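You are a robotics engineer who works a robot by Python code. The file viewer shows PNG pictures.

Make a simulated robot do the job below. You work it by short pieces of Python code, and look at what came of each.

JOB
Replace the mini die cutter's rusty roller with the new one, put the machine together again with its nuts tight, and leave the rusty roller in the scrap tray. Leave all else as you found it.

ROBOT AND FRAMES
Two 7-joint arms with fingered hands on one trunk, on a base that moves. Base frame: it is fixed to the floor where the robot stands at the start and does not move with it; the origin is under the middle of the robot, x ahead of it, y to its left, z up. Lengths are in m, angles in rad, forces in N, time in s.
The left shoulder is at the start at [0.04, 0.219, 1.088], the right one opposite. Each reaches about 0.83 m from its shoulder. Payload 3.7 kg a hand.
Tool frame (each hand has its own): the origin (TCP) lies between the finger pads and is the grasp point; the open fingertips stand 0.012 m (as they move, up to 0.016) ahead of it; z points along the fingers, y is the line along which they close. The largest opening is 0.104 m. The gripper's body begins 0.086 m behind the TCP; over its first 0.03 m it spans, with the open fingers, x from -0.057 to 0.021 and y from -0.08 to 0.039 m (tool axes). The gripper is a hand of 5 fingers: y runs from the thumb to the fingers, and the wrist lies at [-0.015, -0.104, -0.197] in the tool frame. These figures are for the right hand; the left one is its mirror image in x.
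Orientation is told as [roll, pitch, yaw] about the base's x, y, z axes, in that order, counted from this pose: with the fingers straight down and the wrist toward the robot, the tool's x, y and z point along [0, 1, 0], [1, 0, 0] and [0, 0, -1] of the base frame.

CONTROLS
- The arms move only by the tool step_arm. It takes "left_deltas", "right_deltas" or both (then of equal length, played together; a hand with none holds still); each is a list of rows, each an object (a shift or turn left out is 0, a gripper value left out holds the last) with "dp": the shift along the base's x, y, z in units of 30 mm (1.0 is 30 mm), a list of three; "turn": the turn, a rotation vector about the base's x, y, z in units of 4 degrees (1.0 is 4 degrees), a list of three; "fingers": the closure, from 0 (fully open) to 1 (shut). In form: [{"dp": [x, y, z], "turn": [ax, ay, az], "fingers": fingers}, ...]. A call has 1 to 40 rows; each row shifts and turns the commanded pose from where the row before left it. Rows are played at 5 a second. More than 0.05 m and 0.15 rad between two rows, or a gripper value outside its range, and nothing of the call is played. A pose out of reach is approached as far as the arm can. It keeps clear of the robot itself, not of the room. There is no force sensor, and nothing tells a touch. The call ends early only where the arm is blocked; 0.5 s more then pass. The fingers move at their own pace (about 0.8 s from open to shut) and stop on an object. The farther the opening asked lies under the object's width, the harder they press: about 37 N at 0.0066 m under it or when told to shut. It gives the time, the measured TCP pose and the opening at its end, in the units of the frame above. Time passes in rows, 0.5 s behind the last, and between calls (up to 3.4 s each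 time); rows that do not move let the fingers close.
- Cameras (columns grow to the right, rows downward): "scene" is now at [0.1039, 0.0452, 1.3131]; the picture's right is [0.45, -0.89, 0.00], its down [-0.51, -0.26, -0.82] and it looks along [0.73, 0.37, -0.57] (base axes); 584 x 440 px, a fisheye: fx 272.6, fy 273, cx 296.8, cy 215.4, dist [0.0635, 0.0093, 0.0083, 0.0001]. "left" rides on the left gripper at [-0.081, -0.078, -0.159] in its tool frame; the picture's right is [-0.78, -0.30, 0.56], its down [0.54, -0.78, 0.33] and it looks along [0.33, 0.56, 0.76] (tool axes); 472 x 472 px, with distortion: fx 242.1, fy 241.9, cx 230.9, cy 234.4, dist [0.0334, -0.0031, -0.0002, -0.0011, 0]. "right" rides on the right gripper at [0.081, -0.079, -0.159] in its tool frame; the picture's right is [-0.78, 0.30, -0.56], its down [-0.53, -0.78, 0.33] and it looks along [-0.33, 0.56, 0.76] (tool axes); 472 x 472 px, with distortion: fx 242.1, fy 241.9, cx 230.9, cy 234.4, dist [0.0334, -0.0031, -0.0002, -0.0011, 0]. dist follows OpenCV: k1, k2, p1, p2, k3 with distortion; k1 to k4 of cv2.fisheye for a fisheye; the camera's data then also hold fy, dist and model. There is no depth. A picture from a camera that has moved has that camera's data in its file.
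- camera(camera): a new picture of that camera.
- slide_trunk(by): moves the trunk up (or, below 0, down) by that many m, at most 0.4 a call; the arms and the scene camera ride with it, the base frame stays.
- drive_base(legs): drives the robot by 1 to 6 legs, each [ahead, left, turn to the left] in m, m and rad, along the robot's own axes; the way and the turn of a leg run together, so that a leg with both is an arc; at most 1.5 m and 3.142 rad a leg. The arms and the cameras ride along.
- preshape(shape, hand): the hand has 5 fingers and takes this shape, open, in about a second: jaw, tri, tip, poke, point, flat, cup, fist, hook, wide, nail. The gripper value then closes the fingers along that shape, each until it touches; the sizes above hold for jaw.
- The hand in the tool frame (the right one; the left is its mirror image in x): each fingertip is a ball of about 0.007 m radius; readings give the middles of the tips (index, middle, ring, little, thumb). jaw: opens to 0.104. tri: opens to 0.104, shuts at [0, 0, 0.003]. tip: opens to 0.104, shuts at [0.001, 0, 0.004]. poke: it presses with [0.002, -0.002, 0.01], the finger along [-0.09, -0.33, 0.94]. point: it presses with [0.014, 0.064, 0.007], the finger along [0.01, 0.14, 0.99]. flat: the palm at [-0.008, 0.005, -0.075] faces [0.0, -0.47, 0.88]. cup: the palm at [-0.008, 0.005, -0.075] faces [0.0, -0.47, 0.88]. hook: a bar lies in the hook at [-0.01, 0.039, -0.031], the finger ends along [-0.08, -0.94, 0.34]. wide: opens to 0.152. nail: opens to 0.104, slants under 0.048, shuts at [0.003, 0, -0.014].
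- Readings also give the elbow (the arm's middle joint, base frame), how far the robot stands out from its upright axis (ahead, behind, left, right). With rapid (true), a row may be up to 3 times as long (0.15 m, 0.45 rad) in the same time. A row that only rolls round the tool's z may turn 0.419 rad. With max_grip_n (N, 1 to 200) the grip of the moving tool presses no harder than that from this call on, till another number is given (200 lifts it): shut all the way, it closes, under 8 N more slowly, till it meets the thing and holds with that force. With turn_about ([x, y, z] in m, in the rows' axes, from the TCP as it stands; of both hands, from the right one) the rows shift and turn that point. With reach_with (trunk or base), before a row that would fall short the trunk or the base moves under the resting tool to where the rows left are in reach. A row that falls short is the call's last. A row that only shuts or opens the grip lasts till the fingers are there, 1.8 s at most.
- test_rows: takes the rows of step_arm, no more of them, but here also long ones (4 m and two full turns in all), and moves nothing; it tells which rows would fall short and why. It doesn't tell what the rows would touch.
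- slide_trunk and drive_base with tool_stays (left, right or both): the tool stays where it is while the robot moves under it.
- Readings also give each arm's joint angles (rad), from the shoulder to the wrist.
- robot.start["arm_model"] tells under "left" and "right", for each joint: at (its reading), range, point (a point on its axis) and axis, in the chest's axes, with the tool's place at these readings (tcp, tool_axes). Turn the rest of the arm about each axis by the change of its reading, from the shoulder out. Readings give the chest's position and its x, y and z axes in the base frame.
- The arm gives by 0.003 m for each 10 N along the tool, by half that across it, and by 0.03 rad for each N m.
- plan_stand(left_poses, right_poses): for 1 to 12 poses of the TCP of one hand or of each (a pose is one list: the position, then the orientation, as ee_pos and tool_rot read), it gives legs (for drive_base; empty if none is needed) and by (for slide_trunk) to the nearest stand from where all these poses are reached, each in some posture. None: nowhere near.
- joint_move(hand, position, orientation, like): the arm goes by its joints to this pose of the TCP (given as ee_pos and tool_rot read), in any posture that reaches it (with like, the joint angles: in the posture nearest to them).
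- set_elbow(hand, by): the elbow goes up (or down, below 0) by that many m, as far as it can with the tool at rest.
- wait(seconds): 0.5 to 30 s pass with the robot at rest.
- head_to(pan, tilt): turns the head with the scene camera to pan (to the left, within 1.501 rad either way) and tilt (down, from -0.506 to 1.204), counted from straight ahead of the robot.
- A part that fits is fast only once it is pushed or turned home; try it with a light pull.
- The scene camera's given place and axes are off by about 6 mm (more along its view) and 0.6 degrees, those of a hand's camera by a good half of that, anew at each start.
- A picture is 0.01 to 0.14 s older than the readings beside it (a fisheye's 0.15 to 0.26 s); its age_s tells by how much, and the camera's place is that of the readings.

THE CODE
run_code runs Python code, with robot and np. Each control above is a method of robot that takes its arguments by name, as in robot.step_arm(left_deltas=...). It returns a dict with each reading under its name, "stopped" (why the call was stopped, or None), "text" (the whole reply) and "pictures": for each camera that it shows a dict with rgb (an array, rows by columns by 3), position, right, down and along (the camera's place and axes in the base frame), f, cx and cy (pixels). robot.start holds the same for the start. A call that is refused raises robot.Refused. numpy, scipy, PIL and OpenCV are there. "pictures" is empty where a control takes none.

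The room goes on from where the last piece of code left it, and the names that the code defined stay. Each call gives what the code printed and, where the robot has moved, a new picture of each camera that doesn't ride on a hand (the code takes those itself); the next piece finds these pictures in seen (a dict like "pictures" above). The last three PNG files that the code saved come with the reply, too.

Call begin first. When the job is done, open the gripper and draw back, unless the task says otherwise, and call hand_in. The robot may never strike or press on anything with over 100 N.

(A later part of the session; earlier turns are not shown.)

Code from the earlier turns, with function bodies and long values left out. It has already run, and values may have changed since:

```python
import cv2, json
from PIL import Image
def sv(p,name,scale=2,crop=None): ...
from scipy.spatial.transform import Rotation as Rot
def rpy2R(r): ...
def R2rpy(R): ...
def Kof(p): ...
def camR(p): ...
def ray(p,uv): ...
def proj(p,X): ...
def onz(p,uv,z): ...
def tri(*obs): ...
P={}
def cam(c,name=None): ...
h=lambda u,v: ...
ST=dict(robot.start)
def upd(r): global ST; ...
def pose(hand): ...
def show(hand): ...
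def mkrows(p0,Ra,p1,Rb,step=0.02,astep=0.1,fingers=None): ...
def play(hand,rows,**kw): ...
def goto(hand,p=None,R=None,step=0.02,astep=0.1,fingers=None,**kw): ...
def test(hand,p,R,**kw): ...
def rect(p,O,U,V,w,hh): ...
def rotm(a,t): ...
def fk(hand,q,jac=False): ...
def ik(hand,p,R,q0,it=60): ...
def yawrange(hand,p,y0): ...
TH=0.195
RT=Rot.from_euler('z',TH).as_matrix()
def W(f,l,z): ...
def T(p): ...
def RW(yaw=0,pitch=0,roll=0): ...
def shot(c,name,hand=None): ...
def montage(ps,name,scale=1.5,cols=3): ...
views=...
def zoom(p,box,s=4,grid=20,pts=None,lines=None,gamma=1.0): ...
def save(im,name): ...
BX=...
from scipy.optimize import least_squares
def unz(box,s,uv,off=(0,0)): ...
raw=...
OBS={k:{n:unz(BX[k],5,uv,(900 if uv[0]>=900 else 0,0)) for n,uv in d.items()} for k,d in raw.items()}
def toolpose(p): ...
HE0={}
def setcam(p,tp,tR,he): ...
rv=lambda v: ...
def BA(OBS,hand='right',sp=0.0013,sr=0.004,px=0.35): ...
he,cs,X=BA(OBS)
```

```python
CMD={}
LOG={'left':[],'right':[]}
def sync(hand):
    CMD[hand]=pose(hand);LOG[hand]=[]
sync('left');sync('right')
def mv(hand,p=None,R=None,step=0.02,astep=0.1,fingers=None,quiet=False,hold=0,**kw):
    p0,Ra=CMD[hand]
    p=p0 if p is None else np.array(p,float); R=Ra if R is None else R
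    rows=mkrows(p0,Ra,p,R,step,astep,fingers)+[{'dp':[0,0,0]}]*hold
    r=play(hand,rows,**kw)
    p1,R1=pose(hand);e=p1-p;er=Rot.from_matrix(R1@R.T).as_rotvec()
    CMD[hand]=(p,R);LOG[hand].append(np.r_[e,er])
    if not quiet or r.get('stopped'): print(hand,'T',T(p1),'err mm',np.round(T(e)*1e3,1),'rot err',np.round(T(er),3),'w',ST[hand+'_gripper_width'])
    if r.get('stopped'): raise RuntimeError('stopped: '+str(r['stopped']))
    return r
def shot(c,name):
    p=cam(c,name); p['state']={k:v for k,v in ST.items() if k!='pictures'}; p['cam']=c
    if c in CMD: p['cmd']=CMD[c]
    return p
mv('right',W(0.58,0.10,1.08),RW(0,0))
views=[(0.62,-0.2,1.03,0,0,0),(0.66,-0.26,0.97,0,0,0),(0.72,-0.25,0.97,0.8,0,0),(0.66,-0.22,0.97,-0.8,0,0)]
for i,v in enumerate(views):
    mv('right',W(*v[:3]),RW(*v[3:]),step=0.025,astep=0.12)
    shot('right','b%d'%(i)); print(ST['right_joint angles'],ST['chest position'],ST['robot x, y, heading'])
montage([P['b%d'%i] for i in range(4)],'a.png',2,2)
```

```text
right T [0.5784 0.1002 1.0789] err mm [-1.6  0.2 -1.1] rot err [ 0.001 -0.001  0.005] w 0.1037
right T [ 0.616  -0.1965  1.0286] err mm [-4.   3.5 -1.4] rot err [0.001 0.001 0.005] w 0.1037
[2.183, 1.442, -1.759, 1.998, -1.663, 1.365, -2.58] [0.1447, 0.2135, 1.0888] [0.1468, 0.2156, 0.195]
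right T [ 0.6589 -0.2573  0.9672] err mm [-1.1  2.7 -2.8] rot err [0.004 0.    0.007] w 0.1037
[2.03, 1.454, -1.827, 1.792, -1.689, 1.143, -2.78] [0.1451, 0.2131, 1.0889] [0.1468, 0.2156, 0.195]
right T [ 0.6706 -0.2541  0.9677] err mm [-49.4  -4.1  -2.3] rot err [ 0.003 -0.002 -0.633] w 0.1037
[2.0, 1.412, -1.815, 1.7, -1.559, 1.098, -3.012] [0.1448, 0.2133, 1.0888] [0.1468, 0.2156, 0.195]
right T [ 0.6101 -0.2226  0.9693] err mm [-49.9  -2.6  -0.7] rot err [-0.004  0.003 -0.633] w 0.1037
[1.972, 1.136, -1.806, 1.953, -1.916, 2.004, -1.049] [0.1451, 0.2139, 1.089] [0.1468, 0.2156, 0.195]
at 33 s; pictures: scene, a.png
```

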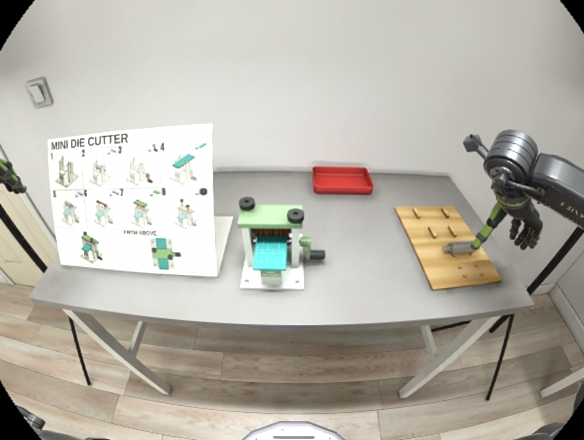

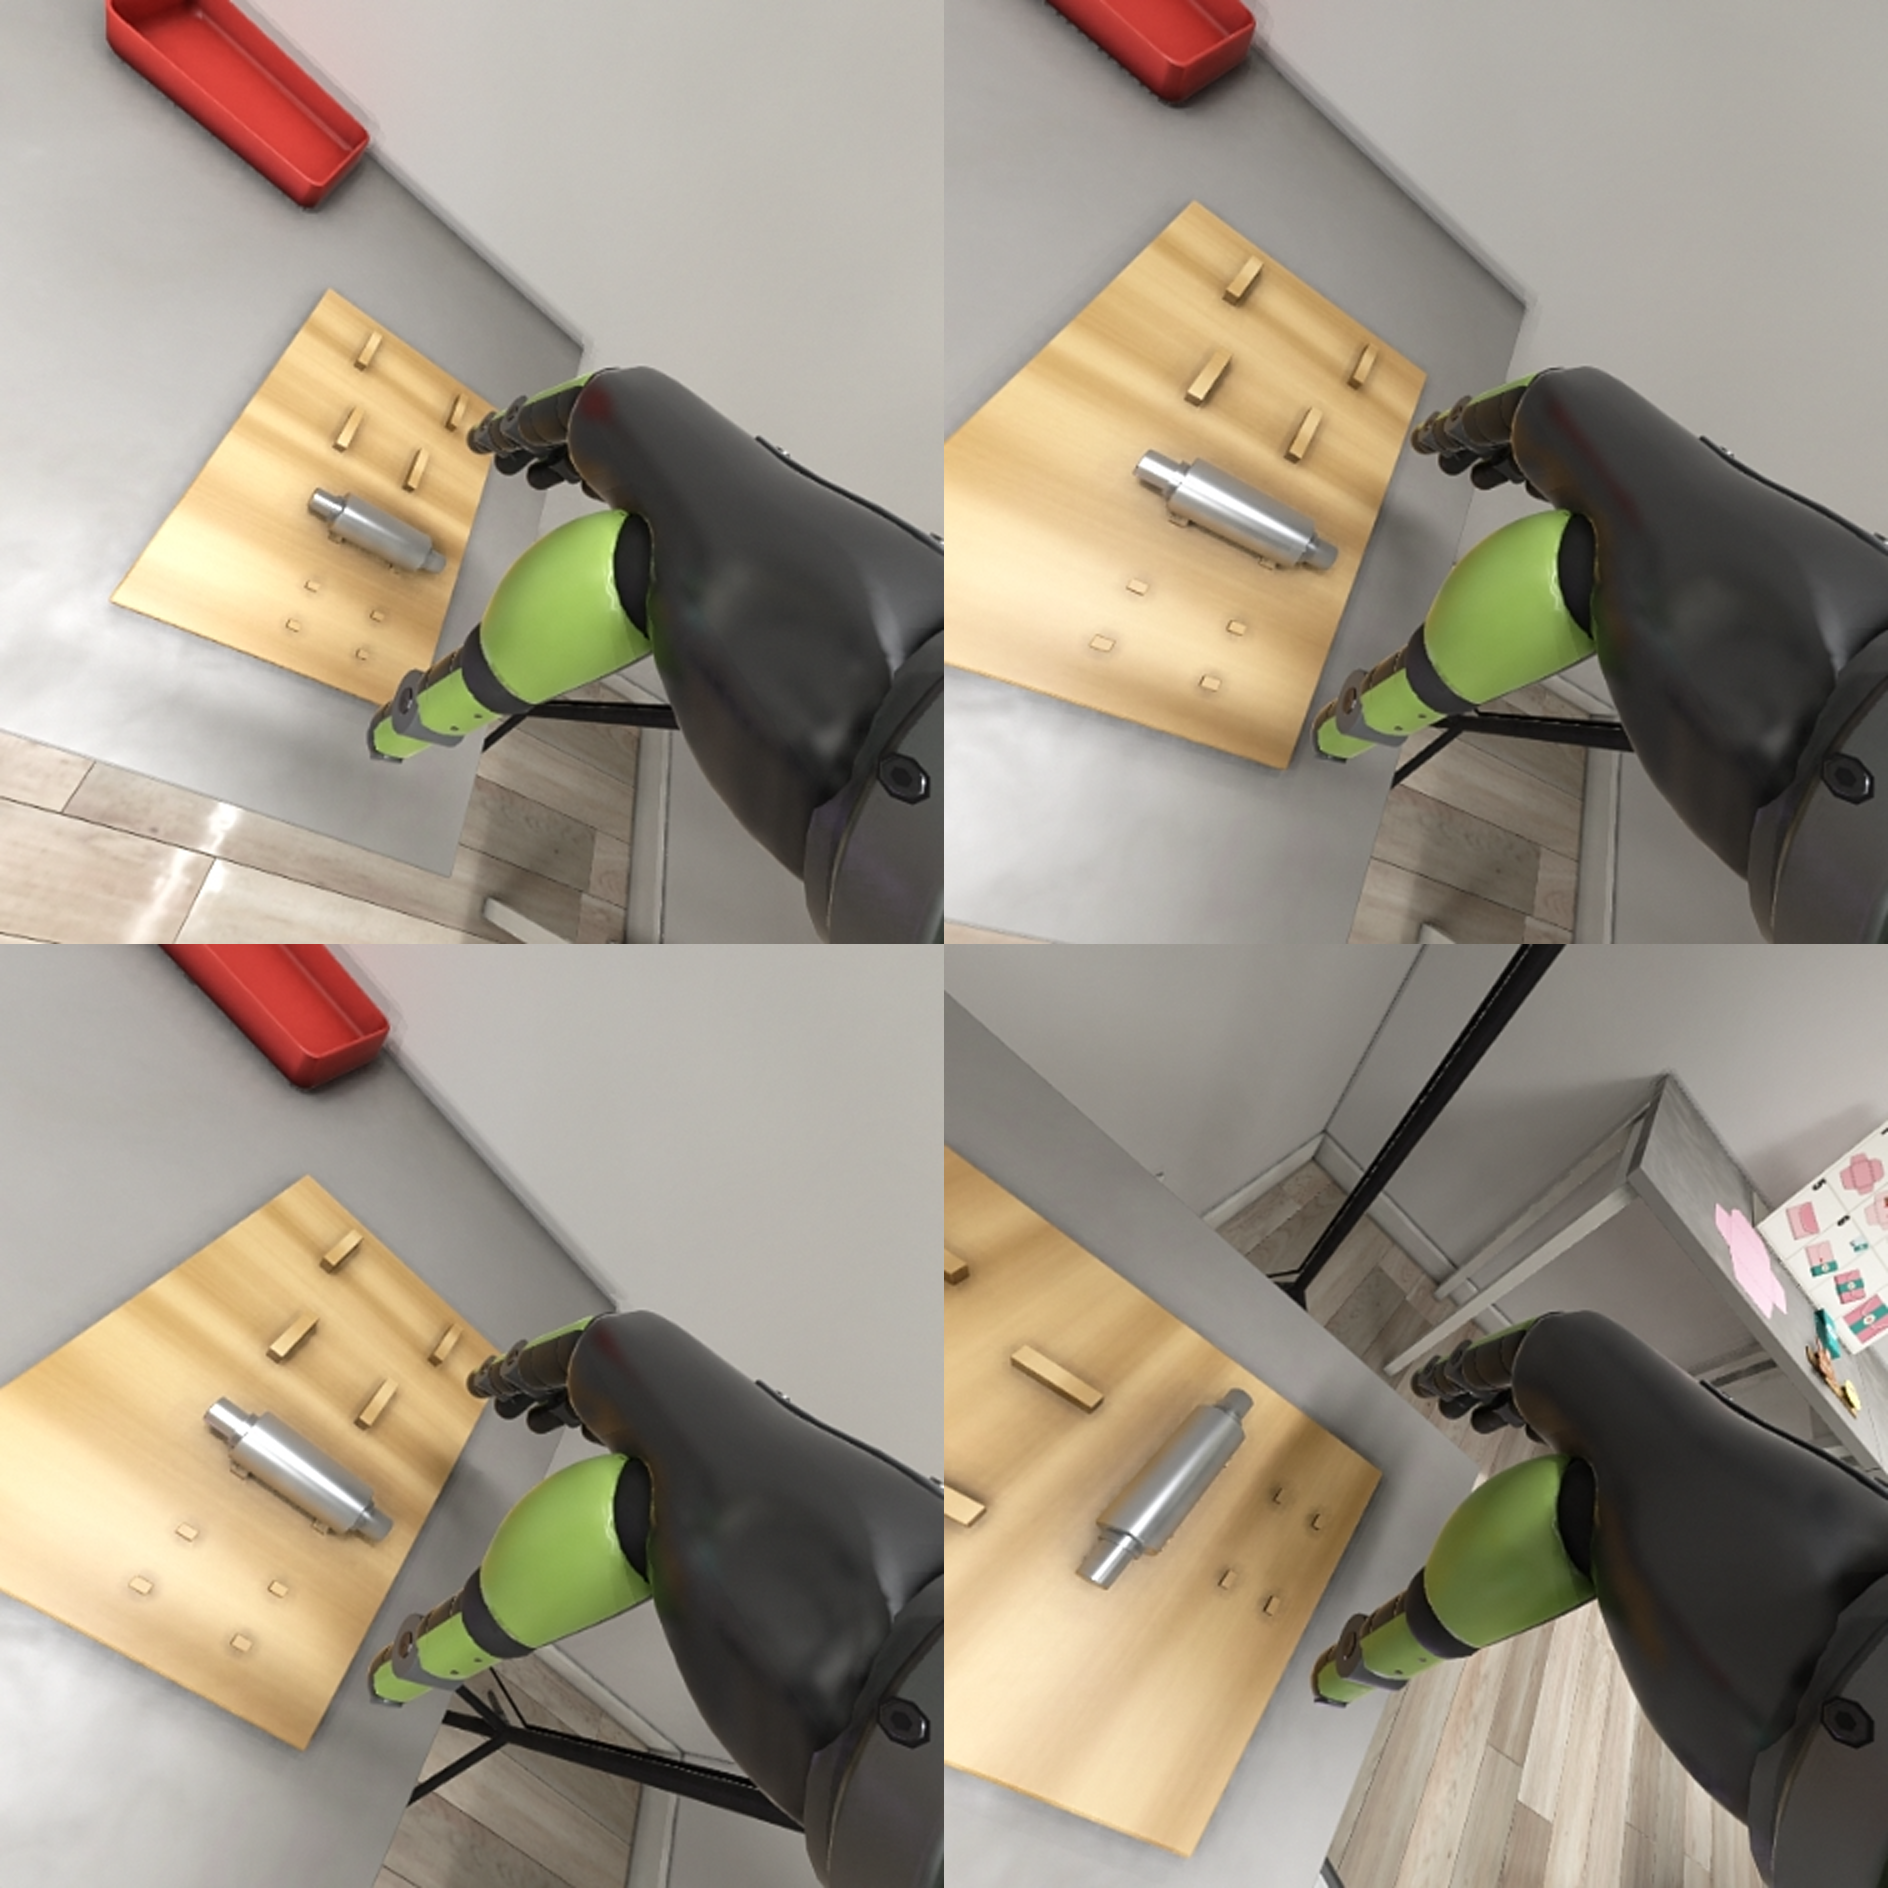

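```python
def mv(hand,p=None,R=None,step=0.02,astep=0.1,fingers=None,quiet=False,hold=0,pre=True,tol=0.009,**kw):
    p0,Ra=CMD[hand]
    p=p0 if p is None else np.array(p,float); R=Ra if R is None else R
    rows=mkrows(p0,Ra,p,R,step,astep,fingers)+[{'dp':[0,0,0]}]*hold
    if pre and (np.linalg.norm(p-p0)>0.01 or Rot.from_matrix(R@Ra.T).magnitude()>0.05):
        t=robot.test_rows(**{hand+'_deltas':mkrows(p0,Ra,p,R,0.03,0.12)})['text']
        if 'every row is in reach' not in t: raise RuntimeError('test: '+t)
    r=play(hand,rows,**kw)
    p1,R1=pose(hand);e=p1-p;er=Rot.from_matrix(R1@R.T).as_rotvec()
    CMD[hand]=(p,R);LOG[hand].append(np.r_[e,er])
    bad=r.get('stopped') or np.linalg.norm(e)>tol or np.linalg.norm(er)>0.05 or not r['text'].startswith('time_s')
    if not quiet or bad: print(hand,'T',T(p1),'err mm',np.round(T(e)*1e3,1),'rot err',np.round(T(er),3),'w',ST[hand+'_gripper_width'])
    if bad: print(r['text'][:500]); raise RuntimeError('stopped/short: '+str(r['stopped']))
    return r
sync('right')
mv('right',W(0.62,-0.08,1.0),RW(0,0))
for sh in ['tri','tip','nail','jaw']:
    r=upd(robot.preshape(shape=sh,hand='right'))
    for f in (0.5,0.72,0.9):
        mv('right',fingers=f,hold=2,quiet=True)
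        print(sh,f,ST['right_gripper_width'],ST['right_fingertips'])
        if f==0.72: shot('right','f_'+sh)
montage([zoom(P['f_'+sh],(150,170,350,370),4) for sh in ['tri','tip','nail','jaw']],'a.png',1,2)
print(np.array(LOG['right']))
```

```text
right T [ 0.6201 -0.0808  0.9971] err mm [ 0.1 -0.8 -2.9] rot err [ 0.002 -0.006  0.001] w 0.1037
tri 0.5 0.0513 [[0.0087, 0.0333, 0.0047], [-0.0094, 0.0321, 0.0039], [-0.0241, -0.0073, -0.0545], [-0.0365, -0.0089, -0.0611], [0.0008, -0.0344, 0.0037]]
tri 0.72 0.0294 [[0.0082, 0.0219, 0.0039], [-0.0087, 0.0221, 0.0038], [-0.025, -0.0073, -0.0564], [-0.0363, -0.0086, -0.0622], [-0.0004, -0.0231, 0.003]]
tri 0.9 0.0084 [[0.0088, 0.0118, 0.0042], [-0.0091, 0.0122, 0.0041], [-0.0249, -0.0073, -0.0552], [-0.0368, -0.0088, -0.0617], [0.0002, -0.0126, 0.0032]]
tip 0.5 0.051 [[0.0002, 0.0321, 0.004], [-0.0095, -0.0043, -0.0471], [-0.0249, -0.0073, -0.0552], [-0.0361, -0.0079, -0.0626], [-0.0008, -0.0347, 0.0039]]
tip 0.72 0.0289 [[-0.0006, 0.0222, 0.0041], [-0.0095, -0.0043, -0.0471], [-0.0248, -0.0069, -0.056], [-0.0371, -0.008, -0.062], [0.0004, -0.0224, 0.0036]]
tip 0.9 0.0078 [[0.0013, 0.0121, 0.0036], [-0.0095, -0.0034, -0.048], [-0.0248, -0.0069, -0.056], [-0.0366, -0.008, -0.0621], [0.0, -0.0122, 0.0028]]
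nail 0.5 0.0514 [[0.0001, 0.0327, -0.0104], [-0.0091, -0.0044, -0.0465], [-0.0251, -0.0069, -0.0557], [-0.0367, -0.0086, -0.0622], [0.001, -0.0344, -0.0117]]
nail 0.72 0.0283 [[0.0019, 0.0212, -0.0141], [-0.0091, -0.0044, -0.0465], [-0.0252, -0.0068, -0.0553], [-0.036, -0.0082, -0.0626], [0.0024, -0.0224, -0.0151]]
nail 0.9 0.0104 [[0.0027, 0.013, -0.0143], [-0.0091, -0.0044, -0.0465], [-0.0248, -0.0071, -0.0554], [-0.037, -0.0074, -0.0609], [0.0029, -0.0134, -0.0154]]
jaw 0.5 0.0515 [[0.0061, 0.0333, 0.0035], [-0.011, 0.0326, 0.0044], [-0.027, 0.0342, 0.0011], [-0.0421, 0.0353, -0.012], [0.0005, -0.0336, 0.0029]]
jaw 0.72 0.0294 [[0.0058, 0.0208, 0.0042], [-0.0113, 0.0211, 0.0042], [-0.0273, 0.0227, 0.0016], [-0.0436, 0.0249, -0.0125], [0.0003, -0.0225, 0.0029]]
jaw 0.9 0.0103 [[0.0061, 0.0122, 0.0036], [-0.0115, 0.0123, 0.0045], [-0.0263, 0.0132, -0.0002], [-0.043, 0.0159, -0.0132], [-0.0002, -0.0138, 0.0031]]
[[ 0.0002 -0.0008 -0.0029  0.0031 -0.0055  0.001 ]
 [ 0.0002 -0.0007 -0.003   0.0029 -0.0045  0.001 ]
 [ 0.0002 -0.0007 -0.003   0.0029 -0.0045  0.001 ]
 [ 0.0002 -0.0008 -0.003   0.0029 -0.0045  0.001 ]
 [ 0.0002 -0.0007 -0.003   0.0029 -0.0045  0.001 ]
 [ 0.0002 -0.0007 -0.003   0.0029 -0.0045  0.001 ]
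 [ 0.0002 -0.0008 -0.003   0.002  -0.0047  0.001 ]
 [ 0.0002 -0.0007 -0.003   0.002  -0.0047  0.001 ]
 [ 0.0002 -0.0008 -0.003   0.0029 -0.0045  0.001 ]
 [ 0.0002 -0.0007 -0.003   0.0029 -0.0045  0.001 ]
 [ 0.0002 -0.0007 -0.003   0.002  -0.0047  0.001 ]
 [ 0.0002 -0.0007 -0.003   0.0029 -0.0045  0.001 ]
 [ 0.0002 -0.0007 -0.003   0.002  -0.0047  0.001 ]]
at 62 s; pictures: scene, a.png
```

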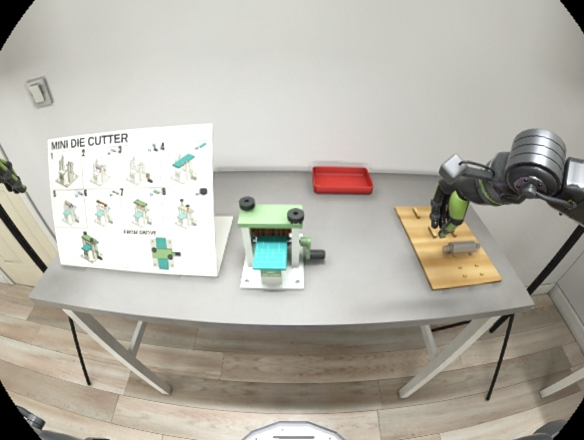

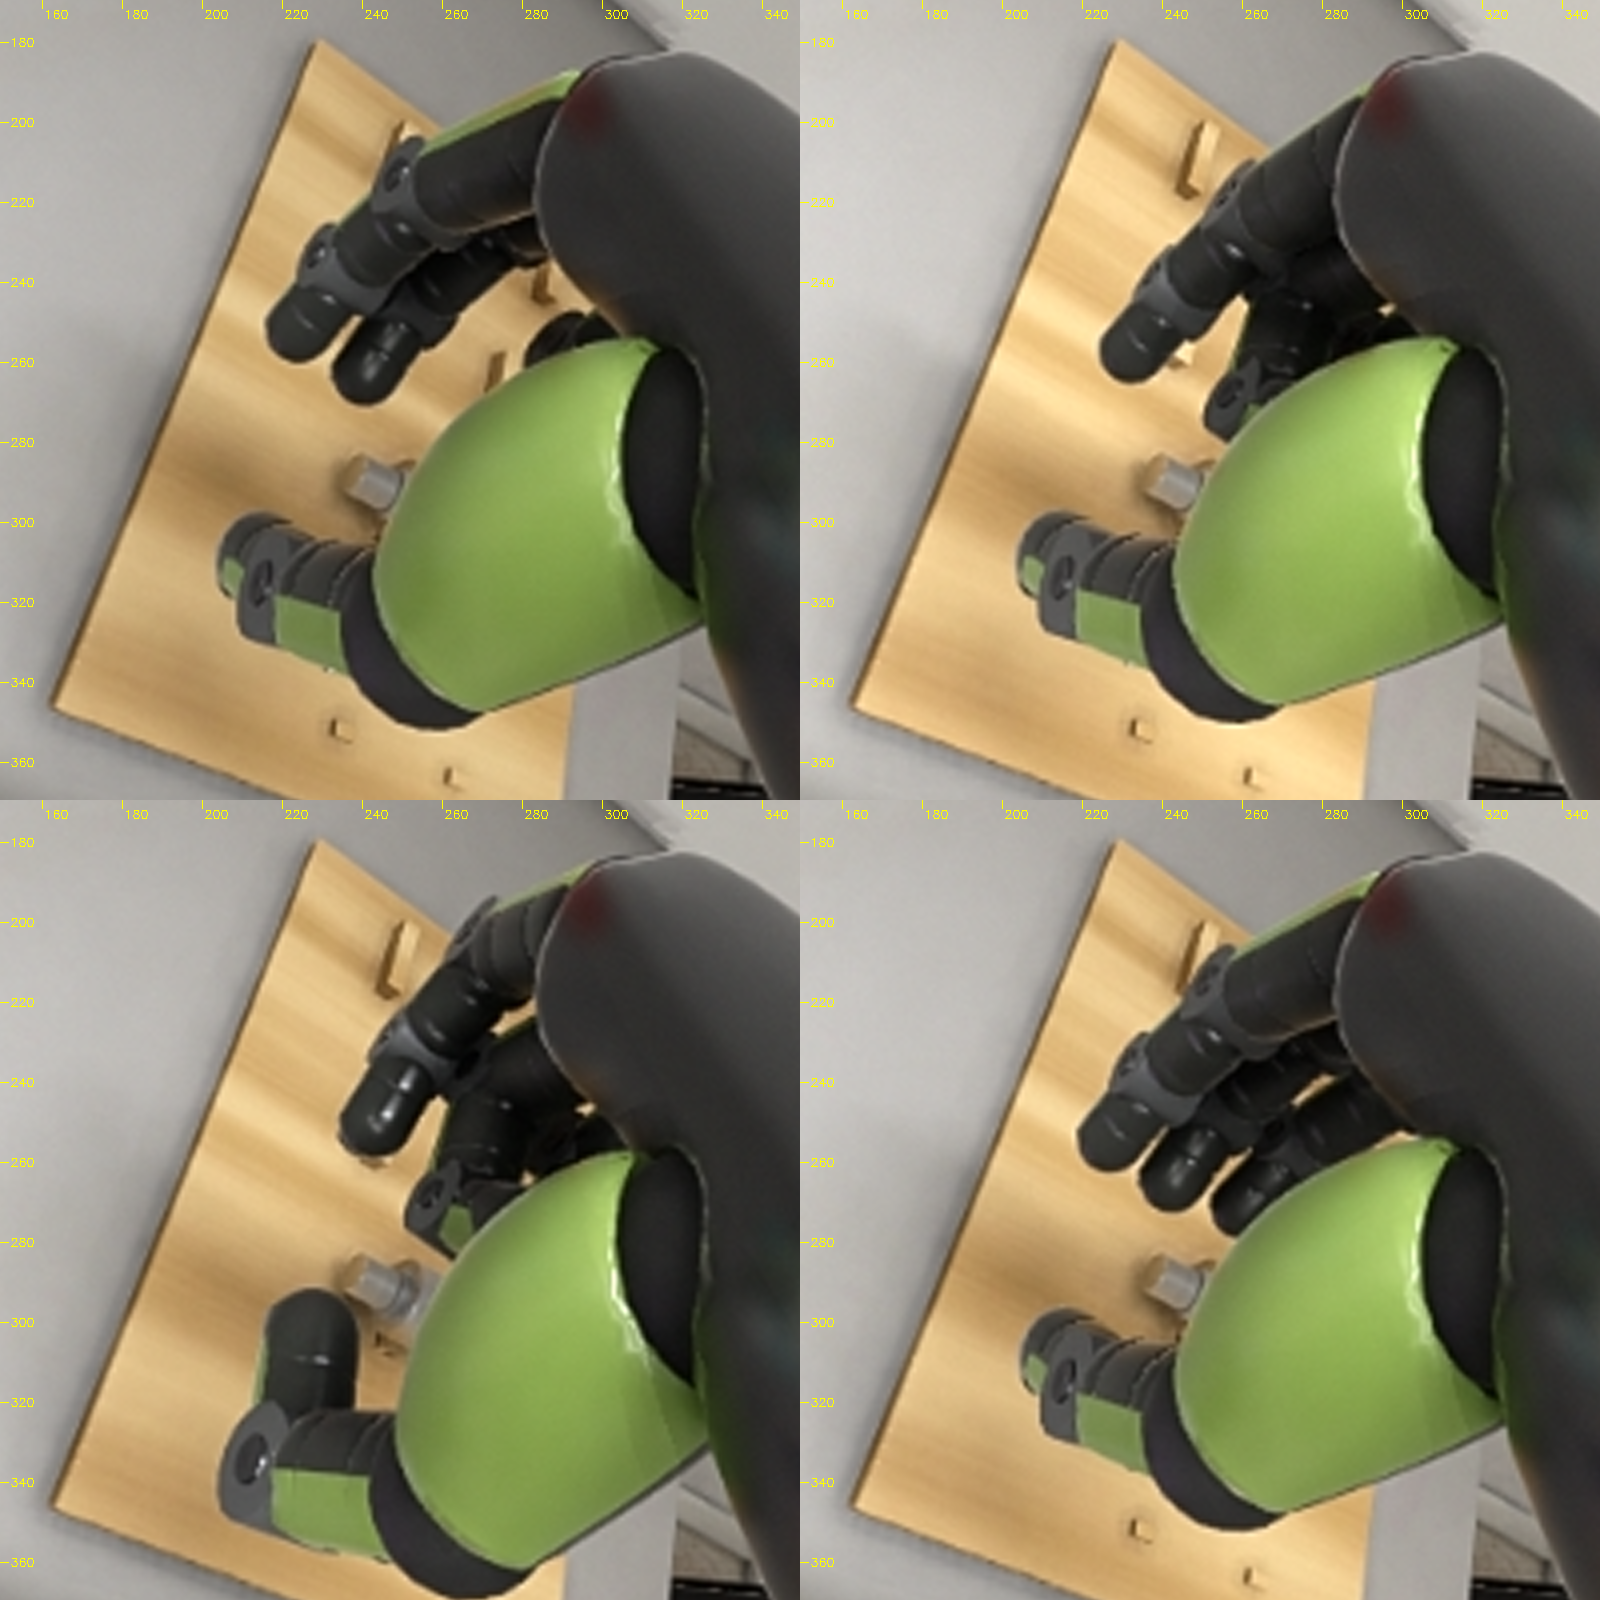

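```python
def nomR(r,d,a):
    u,s,vt=np.linalg.svd(np.array([r,d,a],float).T);return u@vt
HE0['right']=(np.array([0.081,-0.079,-0.159]),HE0['right'][1])
print(Rot.from_matrix(nomR([-0.78,0.30,-0.56],[-0.53,-0.78,0.33],[-0.33,0.56,0.76])@HE0['right'][1].T).as_rotvec())
fb=(150,170,350,370)
FT=[([0.0085,0.0219,0.004],unz(fb,4,(297,330))),([-0.009,0.0221,0.0039],unz(fb,4,(363,374))),([0,0.0221,0.004],unz(fb,4,(331,351))),([0.006,0.021,0.004],unz(fb,4,(308,341))),([-0.0113,0.0211,0.0042],unz(fb,4,(371,380))),([-0.027,0.0227,0.001],unz(fb,4,(443,406)))]
for H in (HE0['right'],he):
    c=setcam(P['c0'],np.zeros(3),np.eye(3),H)
    print([np.round(proj(c,np.array(a))-b,1).tolist() for a,b in FT])
BB={'b0':(45,135,265,355),'b1':(30,90,250,350),'b2':(40,110,260,410),'b3':(0,160,220,420)}
montage([zoom(P[k],(40,90,260,410),4) for k in ['b1','b2']],'a.png',1,2)
montage([zoom(P['b0'],(40,130,260,380),4),zoom(P['b3'],(0,140,230,470),4)],'b.png',1,2)
```

```text
[ 0.0016  0.0005 -0.0006]
[[1.5, -0.2], [0.9, -1.1], [0.8, -0.6], [0.7, -0.6], [0.4, -0.3], [-1.4, -0.4]]
[[-2.0, 1.0], [-2.3, 0.1], [-2.5, 0.6], [-2.7, 0.6], [-2.7, 1.0], [-4.4, 1.0]]
at 62 s; pictures: a.png, b.png
```

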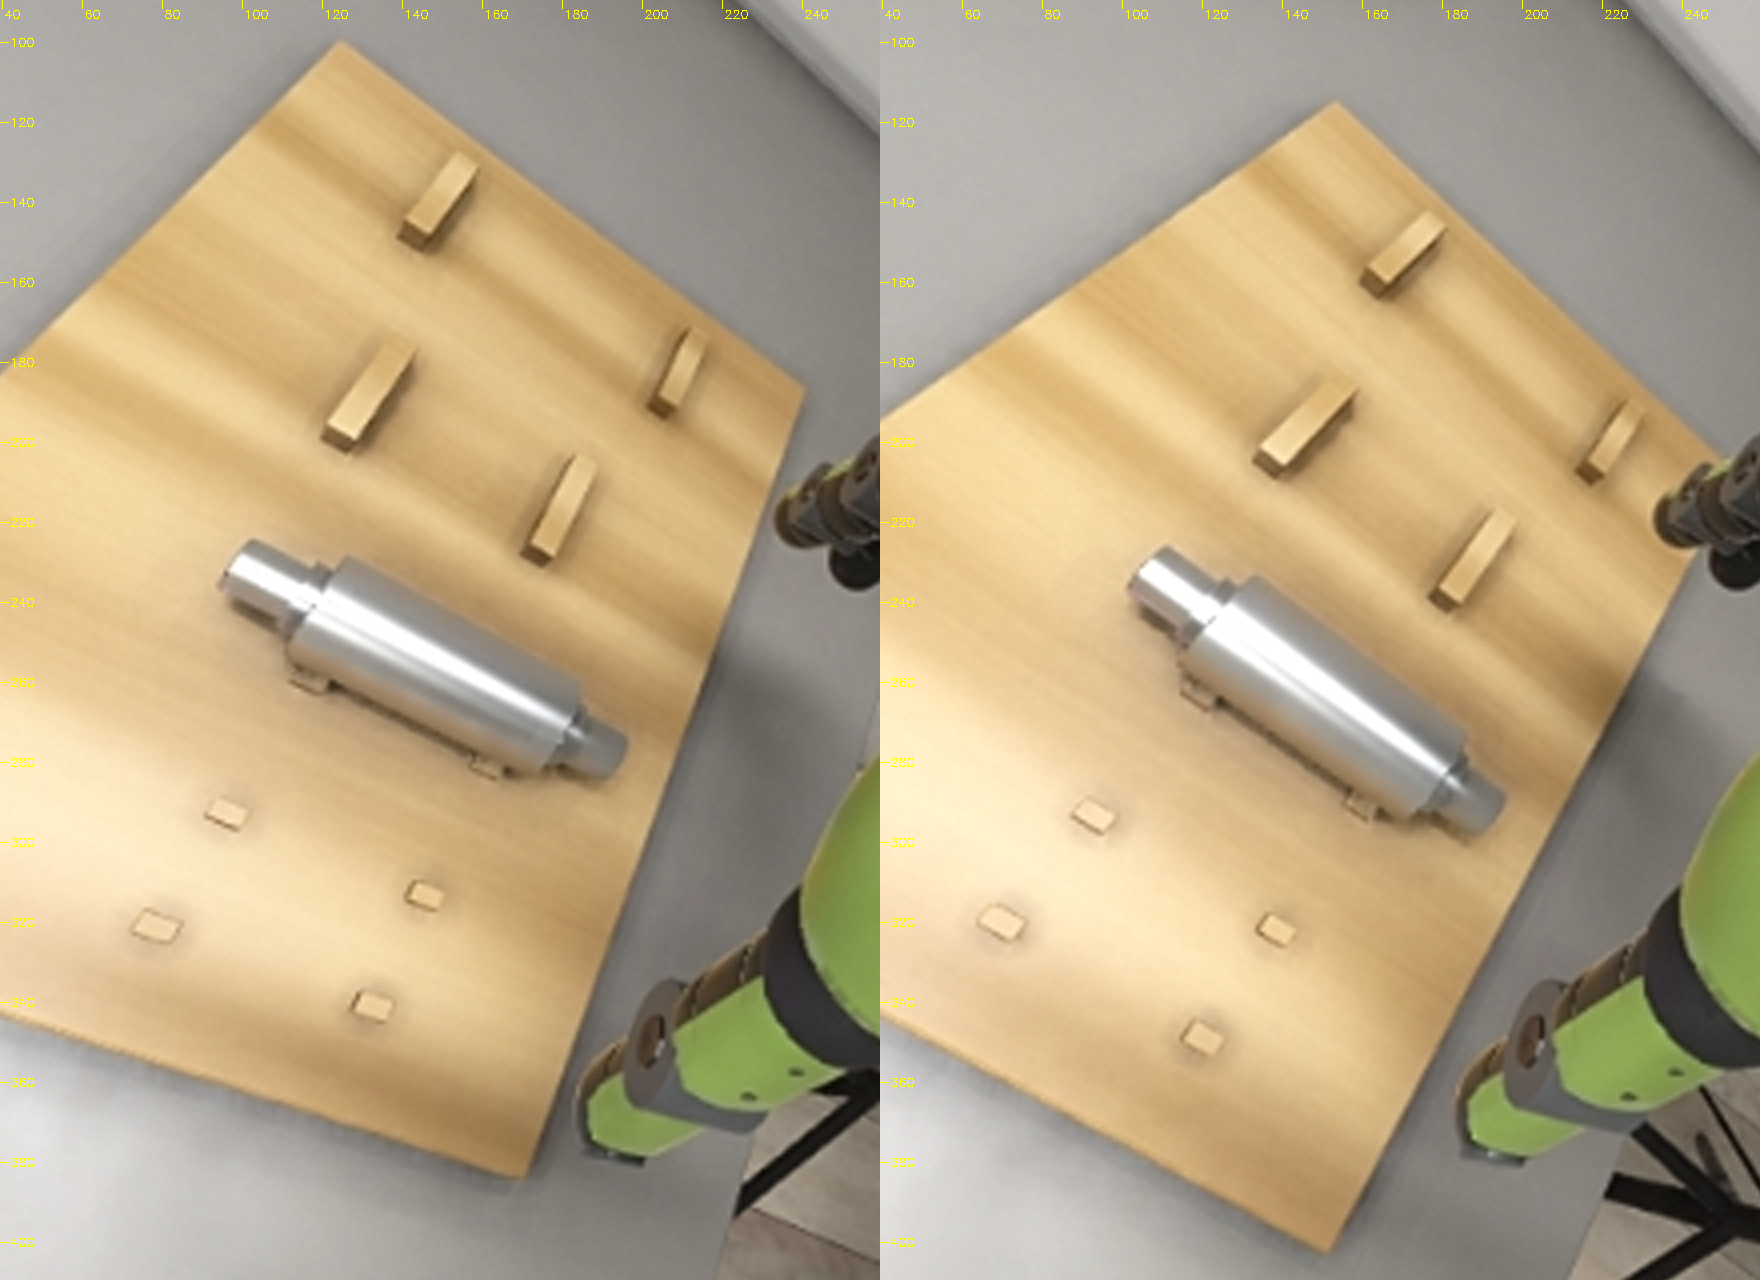

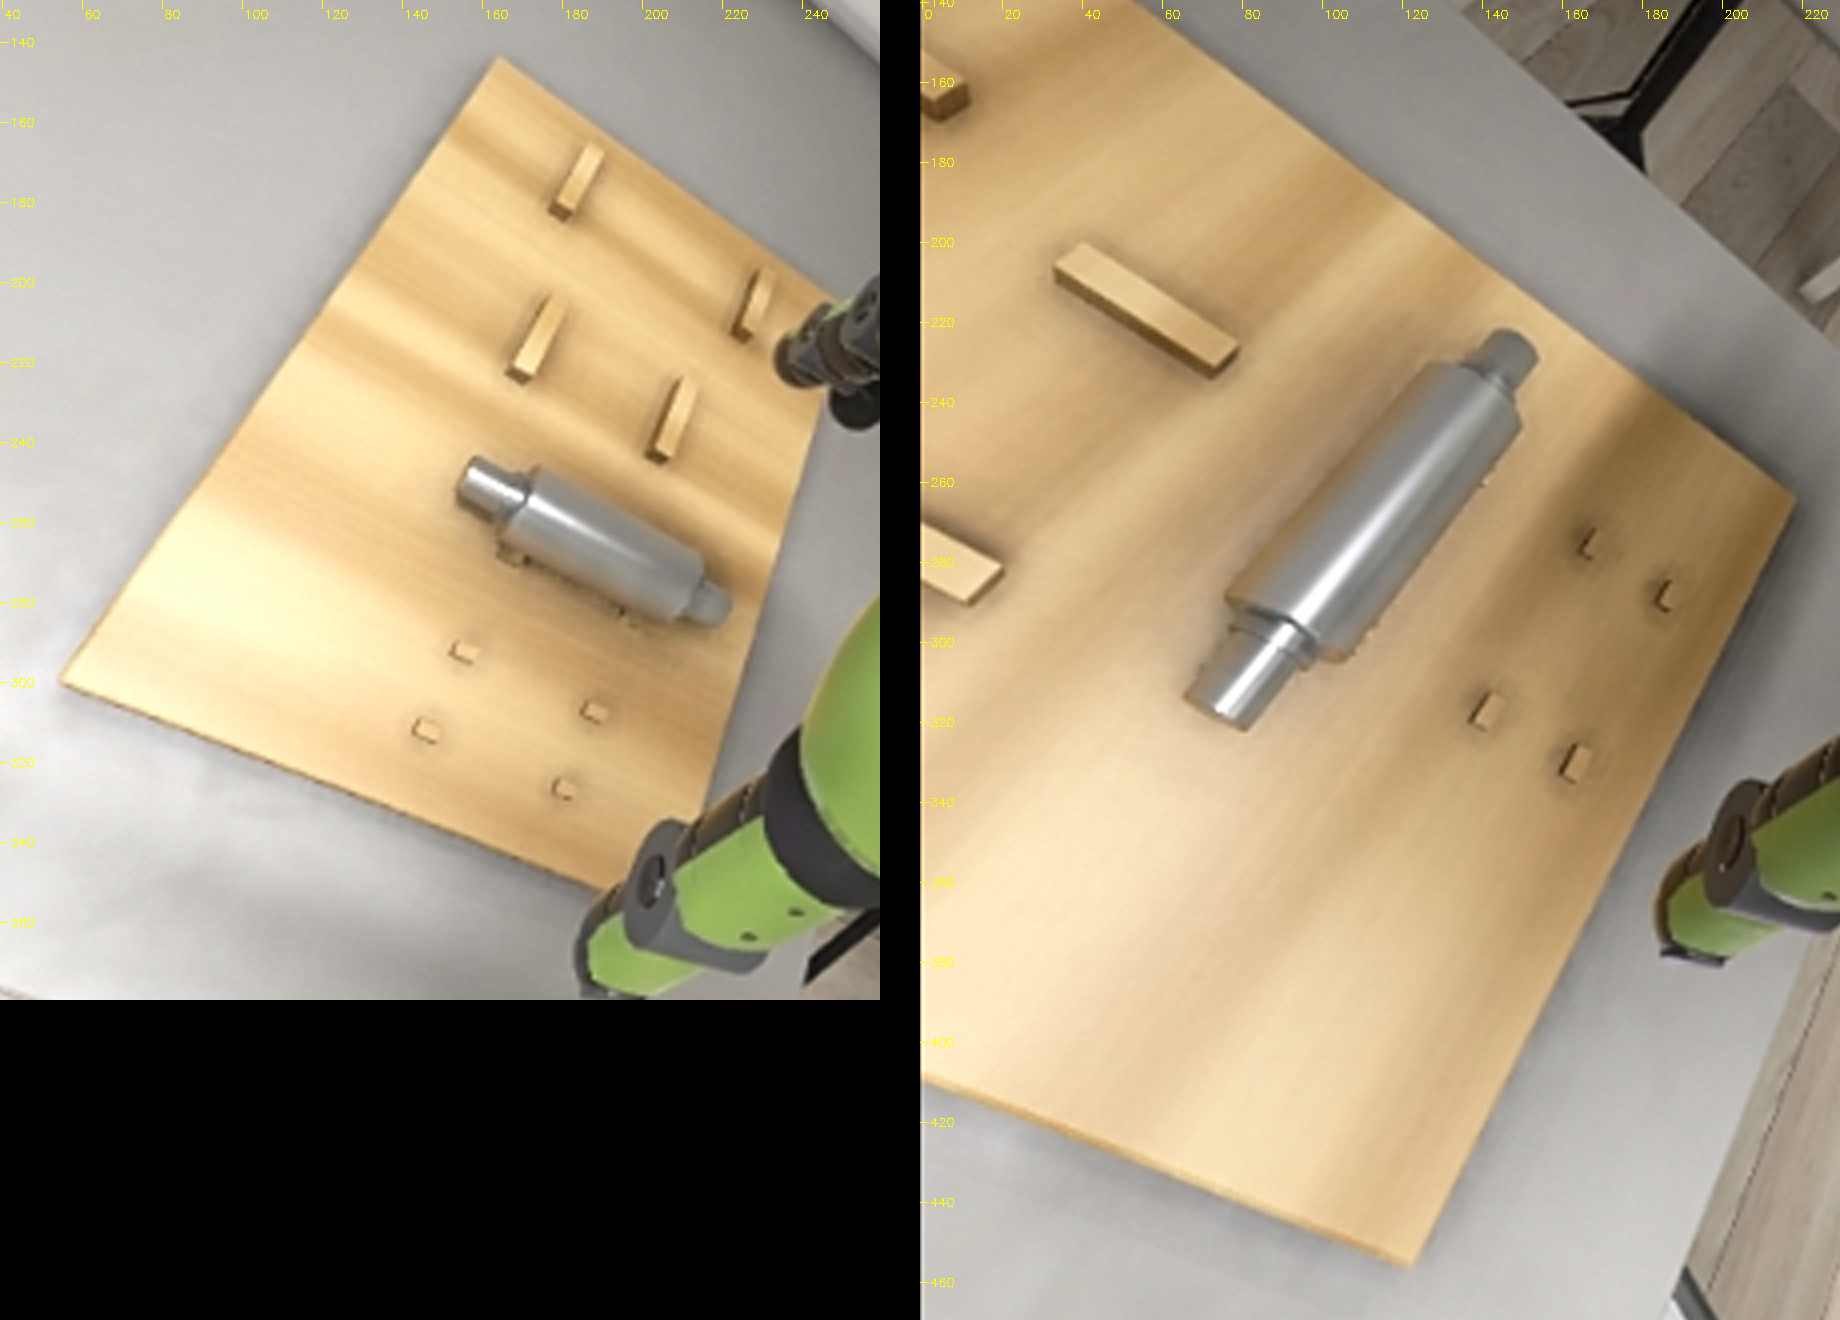

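```python
rb={'b1':((40,90),0,dict(BL=(341,39),BR=(806,387),FR=(524,1180),k1=(227,814),k2=(157,927),k3=(425,895),k4=(373,1006),Afr=(354,437),Abr=(416,350),Bfr=(553,549),Bbr=(597,461),Cfr=(428,234),Cbr=(479,163),Dfr=(674,399))),
'b2':((40,90),880,dict(BL=(1336,99),FR=(1327,1253),k1=(1093,816),k2=(1001,921),k3=(1276,929),k4=(1202,1039),Afr=(1286,461),Abr=(1358,390),Bfr=(1462,595),Bbr=(1518,519),Cfr=(1390,280),Cbr=(1446,226),Dfr=(1603,465))),
'b0':((40,130),0,dict(BL=(499,55),FL=(59,680),k1=(465,651),k2=(426,729),k3=(594,711),k4=(564,788),Afr=(531,371),Bfr=(669,449),Bbr=(698,381),Cfr=(571,208),Cbr=(604,149),Dfr=(754,326))),
'b3':((0,140),920,dict(FR=(1797,497),FL=(1411,1268),k1=(1487,709),k2=(1577,762),k3=(1589,543),k4=(1666,595),Bfr=(1239,343),Bbr=(1083,241),Afr=(1003,567)))}
for k,(b,o,d) in rb.items(): OBS[k]={'B_'+n:unz(b,4,uv,(o,0)) for n,uv in d.items() if n!='BR'}
def BA(OBS,hand='right',sp=0.0013,sr=0.003,px=0.35,FT=None,fixed={}):
    names=sorted({n for d in OBS.values() for n in d if n not in fixed});keys=list(OBS)
    X0=np.array([tri(*[(P[k],OBS[k][n]) for k in keys if n in OBS[k]])[0] for n in names])
    def unpack(x):
        he=(HE0[hand][0]+x[:3],rv(x[3:6])@HE0[hand][1]);cs={}
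        for i,k in enumerate(keys):
            tp,tR=toolpose(P[k]);d=x[6+6*i:12+6*i];cs[k]=setcam(P[k],tp+d[:3],rv(d[3:])@tR,he)
        return he,cs,{**fixed,**dict(zip(names,x[6+6*len(keys):].reshape(-1,3)))}
    def res(x):
        he,cs,X=unpack(x);r=[x[:3]/0.002,x[3:6]/0.004]
        if FT:
            c=setcam(P[keys[0]],np.zeros(3),np.eye(3),he)
            r.append(np.mean([proj(c,np.array(a))-b for a,b in FT],0)/0.7)
        for i,k in enumerate(keys):
            d=x[6+6*i:12+6*i];r+=[d[:3]/sp,d[3:]/sr]
            c=cs[k];tp,tR=c['tp'],c['tR']
            r+=[(tp+tR@HE0[hand][0]-P[k]['position'])/sp,Rot.from_matrix(tR@HE0[hand][1]@camR(P[k]).T).as_rotvec()/sr] if 0 else []
            r.append(((proj(cs[k],np.array([X[n] for n in OBS[k]]))-np.array(list(OBS[k].values())))/px).ravel())
        return np.concatenate(r)
    s=least_squares(res,np.r_[np.zeros(6+6*len(keys)),X0.ravel()],x_scale=1e-3)
    cov=np.linalg.inv(s.jac.T@s.jac)
    print('cost',2*s.cost,len(s.fun)-len(s.x),'he',s.x[:6],'sd',np.sqrt(np.diag(cov))[:6])
    print(s.x[6:6+6*len(keys)].reshape(-1,6))
    return unpack(s.x)
he,cs,X=BA(OBS,FT=FT[:5])
HE={'right':he}
for n in X: print(n,T(X[n]))
```

```text
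cost 130.55273116057742 161 he [-0.0016  0.0024  0.0011  0.0038 -0.0014 -0.001 ] sd [0.0009 0.001  0.0014 0.0027 0.0024 0.0036]
[[ 0.0012 -0.0003  0.001   0.0019  0.0001 -0.0006]
 [ 0.0009 -0.0003  0.0002 -0.0006  0.0006 -0.0013]
 [-0.0004  0.0004  0.0013 -0.     -0.0001  0.0009]
 [ 0.0006  0.0006  0.0002 -0.0018 -0.0018  0.004 ]
 [-0.001  -0.0008 -0.0019  0.0014 -0.0003 -0.0035]
 [-0.0013  0.0004 -0.0007 -0.0008  0.0015  0.0006]
 [-0.0003 -0.0009  0.0003 -0.0001  0.0002 -0.0001]
 [ 0.0006  0.0005 -0.0002 -0.001  -0.0003  0.0039]
 [ 0.0005  0.0003  0.0011  0.0013 -0.0006 -0.0048]
 [-0.0007  0.0001 -0.0012 -0.0002  0.0005  0.0012]]
B_Abr [ 0.766  -0.1572  0.8664]
B_Afr [ 0.7233 -0.1593  0.8777]
B_BL [ 0.8453 -0.0857  0.8714]
B_Bbr [ 0.7628 -0.2189  0.8767]
B_Bfr [ 0.7261 -0.2194  0.8799]
B_Cbr [ 0.8308 -0.1394  0.8799]
B_Cfr [ 0.7971 -0.1409  0.8774]
B_Dfr [ 0.7977 -0.2294  0.8834]
B_FL [ 0.5752 -0.0959  0.8654]
B_FR [ 0.5835 -0.2907  0.8639]
B_k1 [ 0.6277 -0.187   0.866 ]
B_k2 [ 0.6015 -0.1881  0.8672]
B_k3 [ 0.6306 -0.237   0.8638]
B_k4 [ 0.6039 -0.2382  0.8642]
bBR [0.7413 0.1651 0.8663]
bFL [0.5871 0.2898 0.8676]
bFR [0.5871 0.1645 0.8644]
gFL [0.5927 0.2526 0.9408]
gFR [0.5931 0.2016 0.9408]
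nL [0.6808 0.273  1.0083]
nR [0.6462 0.1818 1.0084]
pBR [0.6908 0.1695 0.9917]
pFL [0.6363 0.285  0.9917]
sFL [0.6011 0.2783 0.8672]
sFR [0.6009 0.1768 0.8673]
tBL [0.7489 0.2561 0.942 ]
tBR [0.7498 0.1983 0.9402]
tFL [0.5781 0.2567 0.9394]
tFR [0.5781 0.1982 0.9383]
at 62 s; pictures: none, as the robot has not moved
```

```python
HE0['left']=(np.array([-0.081,-0.078,-0.159]),nomR([-0.78,-0.30,0.56],[0.54,-0.78,0.33],[0.33,0.56,0.76]))
Ml=np.diag([-1,1,1.]);HE0['left']=(HE0['left'][0],Ml@HE0['right'][1]@Ml)
print(HE0['left'][1].T)
import itertools
# left-hand bounding points (fist), tool frame
hp=np.array([[x,y,z] for x in(-0.028,0.058) for y in(-0.052,0.041) for z in(-0.012,-0.129)]+[[0.015,-0.104,-0.197]])
ns=np.array([-0.85,0,0.527])
def clear(pts):
    Q=pts@RT
    # table
    dt=np.linalg.norm(np.c_[np.maximum(0.51-Q[:,0],0),np.maximum(Q[:,2]-0.865,0)],axis=1)
    # sheet
    d=(Q-np.array([0.612,0,0.868]))@ns; ds=np.hypot(np.maximum(d,0),np.maximum(0.335-Q[:,1],0))
    lo=np.array([0.575,0.12,0.8]);hi=np.array([0.76,0.30,1.3])
    dm=np.linalg.norm(np.maximum(np.maximum(lo-Q,Q-hi),0),axis=1)
    return dt.min(),ds.min(),dm.min()
def lookpose(hand,target,dist,az,el,uv,roll):
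    d=RT@np.array([np.cos(el)*np.cos(az),np.cos(el)*np.sin(az),-np.sin(el)])
    c=np.array([uv[0],uv[1],1.]);c/=np.linalg.norm(c);dt=HE0[hand][1]@c
    def fr(a,up):
        x=np.cross(a,up);x/=np.linalg.norm(x);return np.array([a,x,np.cross(a,x)]).T
    R=rotm(d,roll)@fr(d,np.array([0,0,1.]))@fr(dt,np.array([0,0,-1.])).T
    return target-dist*d-R@HE0[hand][0],R
chp=np.array([0.1455,0.215,1.0885]);chR=RT
cands=[]
tg=W(0.664,0.227,0.995)
for dist,az,el,roll,uv in itertools.product((0.2,0.23,0.26),(-0.3,-0.6,-0.9),(0.1,0.25,0.4),(-1.2,-0.8,-0.4,0,0.4),((0.35,-0.4),(0.5,-0.1),(0.45,0.3),(0.1,-0.5))):
    p,R=lookpose('left',tg,dist,az,el,uv,roll)
    cl=clear(p+hp@R.T)
    if min(cl)<0.04:continue
    q,ok=ik('left',chR.T@(p-chp),chR.T@R,ST['left_joint angles'],100)
    if not ok:continue
    pts=fk('left',q)[2]
    cands.append((dist,az,el,roll,uv,np.round(cl,3),np.round(q,2),np.round(pts[3],2),np.round(pts[5],2)))
print(len(cands))
for c in cands:
    if c[0]<0.24:print(*c)
```

```text
[[-0.7767 -0.2948  0.5566]
 [ 0.5342 -0.7766  0.334 ]
 [ 0.3338  0.5568  0.7607]]
0
at 62 s; pictures: none, as the robot has not moved
```

```python
cands=[];ncl=0
rng=np.random.default_rng(0)
for dist,az,el,roll,uv in itertools.product((0.22,0.25,0.28,0.31),(-0.2,-0.45,-0.7,-0.95),(0.1,0.25,0.4),(-1.6,-1.2,-0.8,-0.4,0,0.4),((0.35,-0.4),(0.5,-0.1),(0.45,0.3),(0.1,-0.5))):
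    p,R=lookpose('left',tg,dist,az,el,uv,roll)
    cl=clear(p+hp@R.T)
    if min(cl)<0.035:continue
    ncl+=1
    q,ok=ik('left',chR.T@(p-chp),chR.T@R,ST['left_joint angles'],60)
    if not ok:continue
    pts=fk('left',q)[2]
    cands.append((dist,az,el,roll,uv,np.round(cl,3),np.round(q,2),np.round(pts[3],2),np.round(pts[5],2)))
print(ncl,len(cands))
for c in cands[:60]: print(*c)
```

```text
108 25
0.31 -0.7 0.1 -1.2 (0.45, 0.3) [0.082 0.039 0.051] [-0.18  0.58  0.16  2.32  1.67 -0.25 -0.25] [ 0.01  0.39 -0.26] [ 0.26  0.32 -0.13]
0.31 -0.7 0.1 -0.8 (0.45, 0.3) [0.126 0.051 0.046] [-0.04  0.54  0.24  2.3   1.81 -0.51 -0.65] [ 0.05  0.38 -0.27] [ 0.28  0.34 -0.1 ]
0.31 -0.7 0.1 0 (0.5, -0.1) [0.079 0.038 0.069] [-0.2   0.8   0.27  2.37  1.24 -0.45 -0.03] [ 0.02  0.45 -0.22] [ 0.26  0.35 -0.08]
0.31 -0.7 0.1 0.4 (0.35, -0.4) [0.089 0.047 0.07 ] [-0.18  1.13  0.28  2.43  1.03 -0.56  0.02] [ 0.03  0.51 -0.13] [ 0.26  0.34 -0.03]
0.31 -0.7 0.1 0.4 (0.5, -0.1) [0.121 0.059 0.054] [-0.14  0.98  0.26  2.39  1.3  -0.36 -0.3 ] [ 0.03  0.48 -0.17] [ 0.26  0.35 -0.05]
0.31 -0.7 0.25 -1.2 (0.45, 0.3) [0.105 0.045 0.05 ] [-0.09  0.75  0.17  2.4   1.03 -0.37  0.53] [ 0.04  0.44 -0.23] [ 0.26  0.32 -0.08]
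0.31 -0.7 0.25 -0.8 (0.45, 0.3) [0.148 0.062 0.036] [ 0.02  1.03  0.08  2.34  1.52 -0.2  -0.08] [ 0.06  0.49 -0.16] [ 0.28  0.34 -0.04]
0.31 -0.7 0.25 0 (0.5, -0.1) [0.107 0.045 0.064] [-0.13  1.1   0.25  2.41  1.05 -0.5   0.41] [ 0.04  0.5  -0.14] [ 0.26  0.34 -0.03]
0.31 -0.7 0.25 0.4 (0.35, -0.4) [0.119 0.052 0.067] [-0.29  1.52  0.42  2.41  1.06 -0.52  0.31] [ 0.05  0.53 -0.01] [0.27 0.33 0.03]
0.31 -0.7 0.25 0.4 (0.5, -0.1) [0.147 0.071 0.046] [-0.04  1.35  0.18  2.39  1.06 -0.33  0.22] [ 0.06  0.53 -0.07] [0.27 0.34 0.01]
0.31 -0.7 0.25 0.4 (0.1, -0.5) [0.107 0.041 0.065] [-0.4   1.69  0.53  2.38  1.26 -0.61  0.12] [0.07 0.53 0.04] [0.28 0.32 0.04]
0.31 -0.7 0.4 -1.2 (0.45, 0.3) [0.128 0.049 0.046] [ 0.05  1.06  0.07  2.43  0.74 -0.45  1.07] [ 0.07  0.49 -0.15] [ 0.27  0.32 -0.03]
0.31 -0.7 0.4 -0.4 (0.35, -0.4) [0.072 0.042 0.063] [-0.32  1.46  0.43  2.44  1.33 -0.73  0.81] [ 0.05  0.53 -0.03] [0.26 0.33 0.01]
0.31 -0.7 0.4 -0.4 (0.5, -0.1) [0.091 0.039 0.069] [-0.18  1.32  0.28  2.47  0.94 -0.62  1.07] [ 0.04  0.53 -0.08] [ 0.25  0.33 -0.  ]
0.31 -0.7 0.4 -0.4 (0.1, -0.5) [0.07  0.043 0.043] [-0.38  1.65  0.44  2.36  1.7  -0.67  0.44] [0.07 0.53 0.03] [0.28 0.33 0.02]
0.31 -0.7 0.4 0 (0.35, -0.4) [0.115 0.041 0.068] [-0.37  1.61  0.53  2.37  1.34 -0.65  0.53] [0.06 0.53 0.02] [0.28 0.33 0.04]
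0.31 -0.7 0.4 0 (0.5, -0.1) [0.136 0.05  0.057] [-0.26  1.56  0.37  2.39  0.96 -0.4   0.85] [0.06 0.53 0.  ] [0.27 0.33 0.03]
0.31 -0.7 0.4 0 (0.1, -0.5) [0.112 0.038 0.058] [-0.43  1.76  0.58  2.31  1.63 -0.71  0.21] [0.08 0.53 0.06] [0.3  0.32 0.06]
0.31 -0.7 0.4 0.4 (0.35, -0.4) [0.149 0.055 0.062] [-0.4   1.73  0.64  2.34  1.31 -0.62  0.27] [0.08 0.53 0.05] [0.28 0.32 0.08]
0.31 -0.7 0.4 0.4 (0.5, -0.1) [0.173 0.074 0.037] [-0.38  1.69  0.56  2.34  1.12 -0.3   0.44] [0.07 0.53 0.04] [0.28 0.33 0.06]
0.31 -0.7 0.4 0.4 (0.1, -0.5) [0.139 0.046 0.054] [-0.45  1.85  0.7   2.29  1.52 -0.74  0.04] [0.1  0.52 0.09] [0.3  0.3  0.09]
0.31 -0.95 0.1 -0.4 (0.45, 0.3) [0.154 0.035 0.037] [ 0.32  0.57  0.17  1.98  2.15 -0.98 -1.11] [ 0.14  0.39 -0.24] [ 0.37  0.38 -0.06]
0.31 -0.95 0.4 -1.6 (0.35, -0.4) [0.039 0.098 0.038] [-0.38  1.31  0.36  2.43  1.84 -0.75  1.3 ] [ 0.03  0.53 -0.08] [ 0.26  0.34 -0.03]
0.31 -0.95 0.4 -1.6 (0.1, -0.5) [0.052 0.084 0.036] [-0.19  1.37  0.11  2.34  2.22 -0.71  0.8 ] [ 0.05  0.53 -0.06] [ 0.28  0.35 -0.04]
0.31 -0.95 0.4 -1.2 (0.35, -0.4) [0.036 0.052 0.052] [-0.3   1.42  0.27  2.3   1.91 -0.7   0.83] [ 0.04  0.53 -0.05] [ 0.28  0.36 -0.03]
at 62 s; pictures: none, as the robot has not moved
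```

```python
upd(robot.preshape(shape='fist',hand='left'))
print(ST['left_fingertips'],ST['left_gripper_width'])
pL,RL=lookpose('left',tg,0.31,-0.7,0.12,(0.45,-0.15),0.3)
print(T(pL),R2rpy(RT.T@RL),clear(pL+hp@RL.T))
def pathclear(p0,Ra,p1,Rb):
    r=Rot.from_matrix(Rb@Ra.T).as_rotvec()
    return np.min([clear(p0+(p1-p0)*s+hp@(rv(r*s)@Ra).T) for s in np.linspace(0,1,30)],0)
print(pathclear(*CMD['left'],pL,RL))
test('left',pL,RL);
```

```text
[[-0.006, -0.0059, -0.054], [0.0093, -0.008, -0.0522], [0.0255, -0.0106, -0.0591], [0.037, -0.0113, -0.0607], [-0.02, 0.0216, -0.0199]] 0.0
[0.6196 0.3905 1.0161] [ 0.2643 -0.9334 -0.8448] (np.float64(0.11180701552013561), np.float64(0.05396108517587964), np.float64(0.05481532315244114))
[0.1118 0.054  0.0548]
every row is in reach
left fingertips at the last pose, as now bent (base frame): [[0.485, 0.515, 1.038], [0.491, 0.529, 1.038], [0.492, 0.545, 1.043], [0.495, 0.557, 1.045], [0.518, 0.484, 1.038]]
at 63 s; pictures: scene
```

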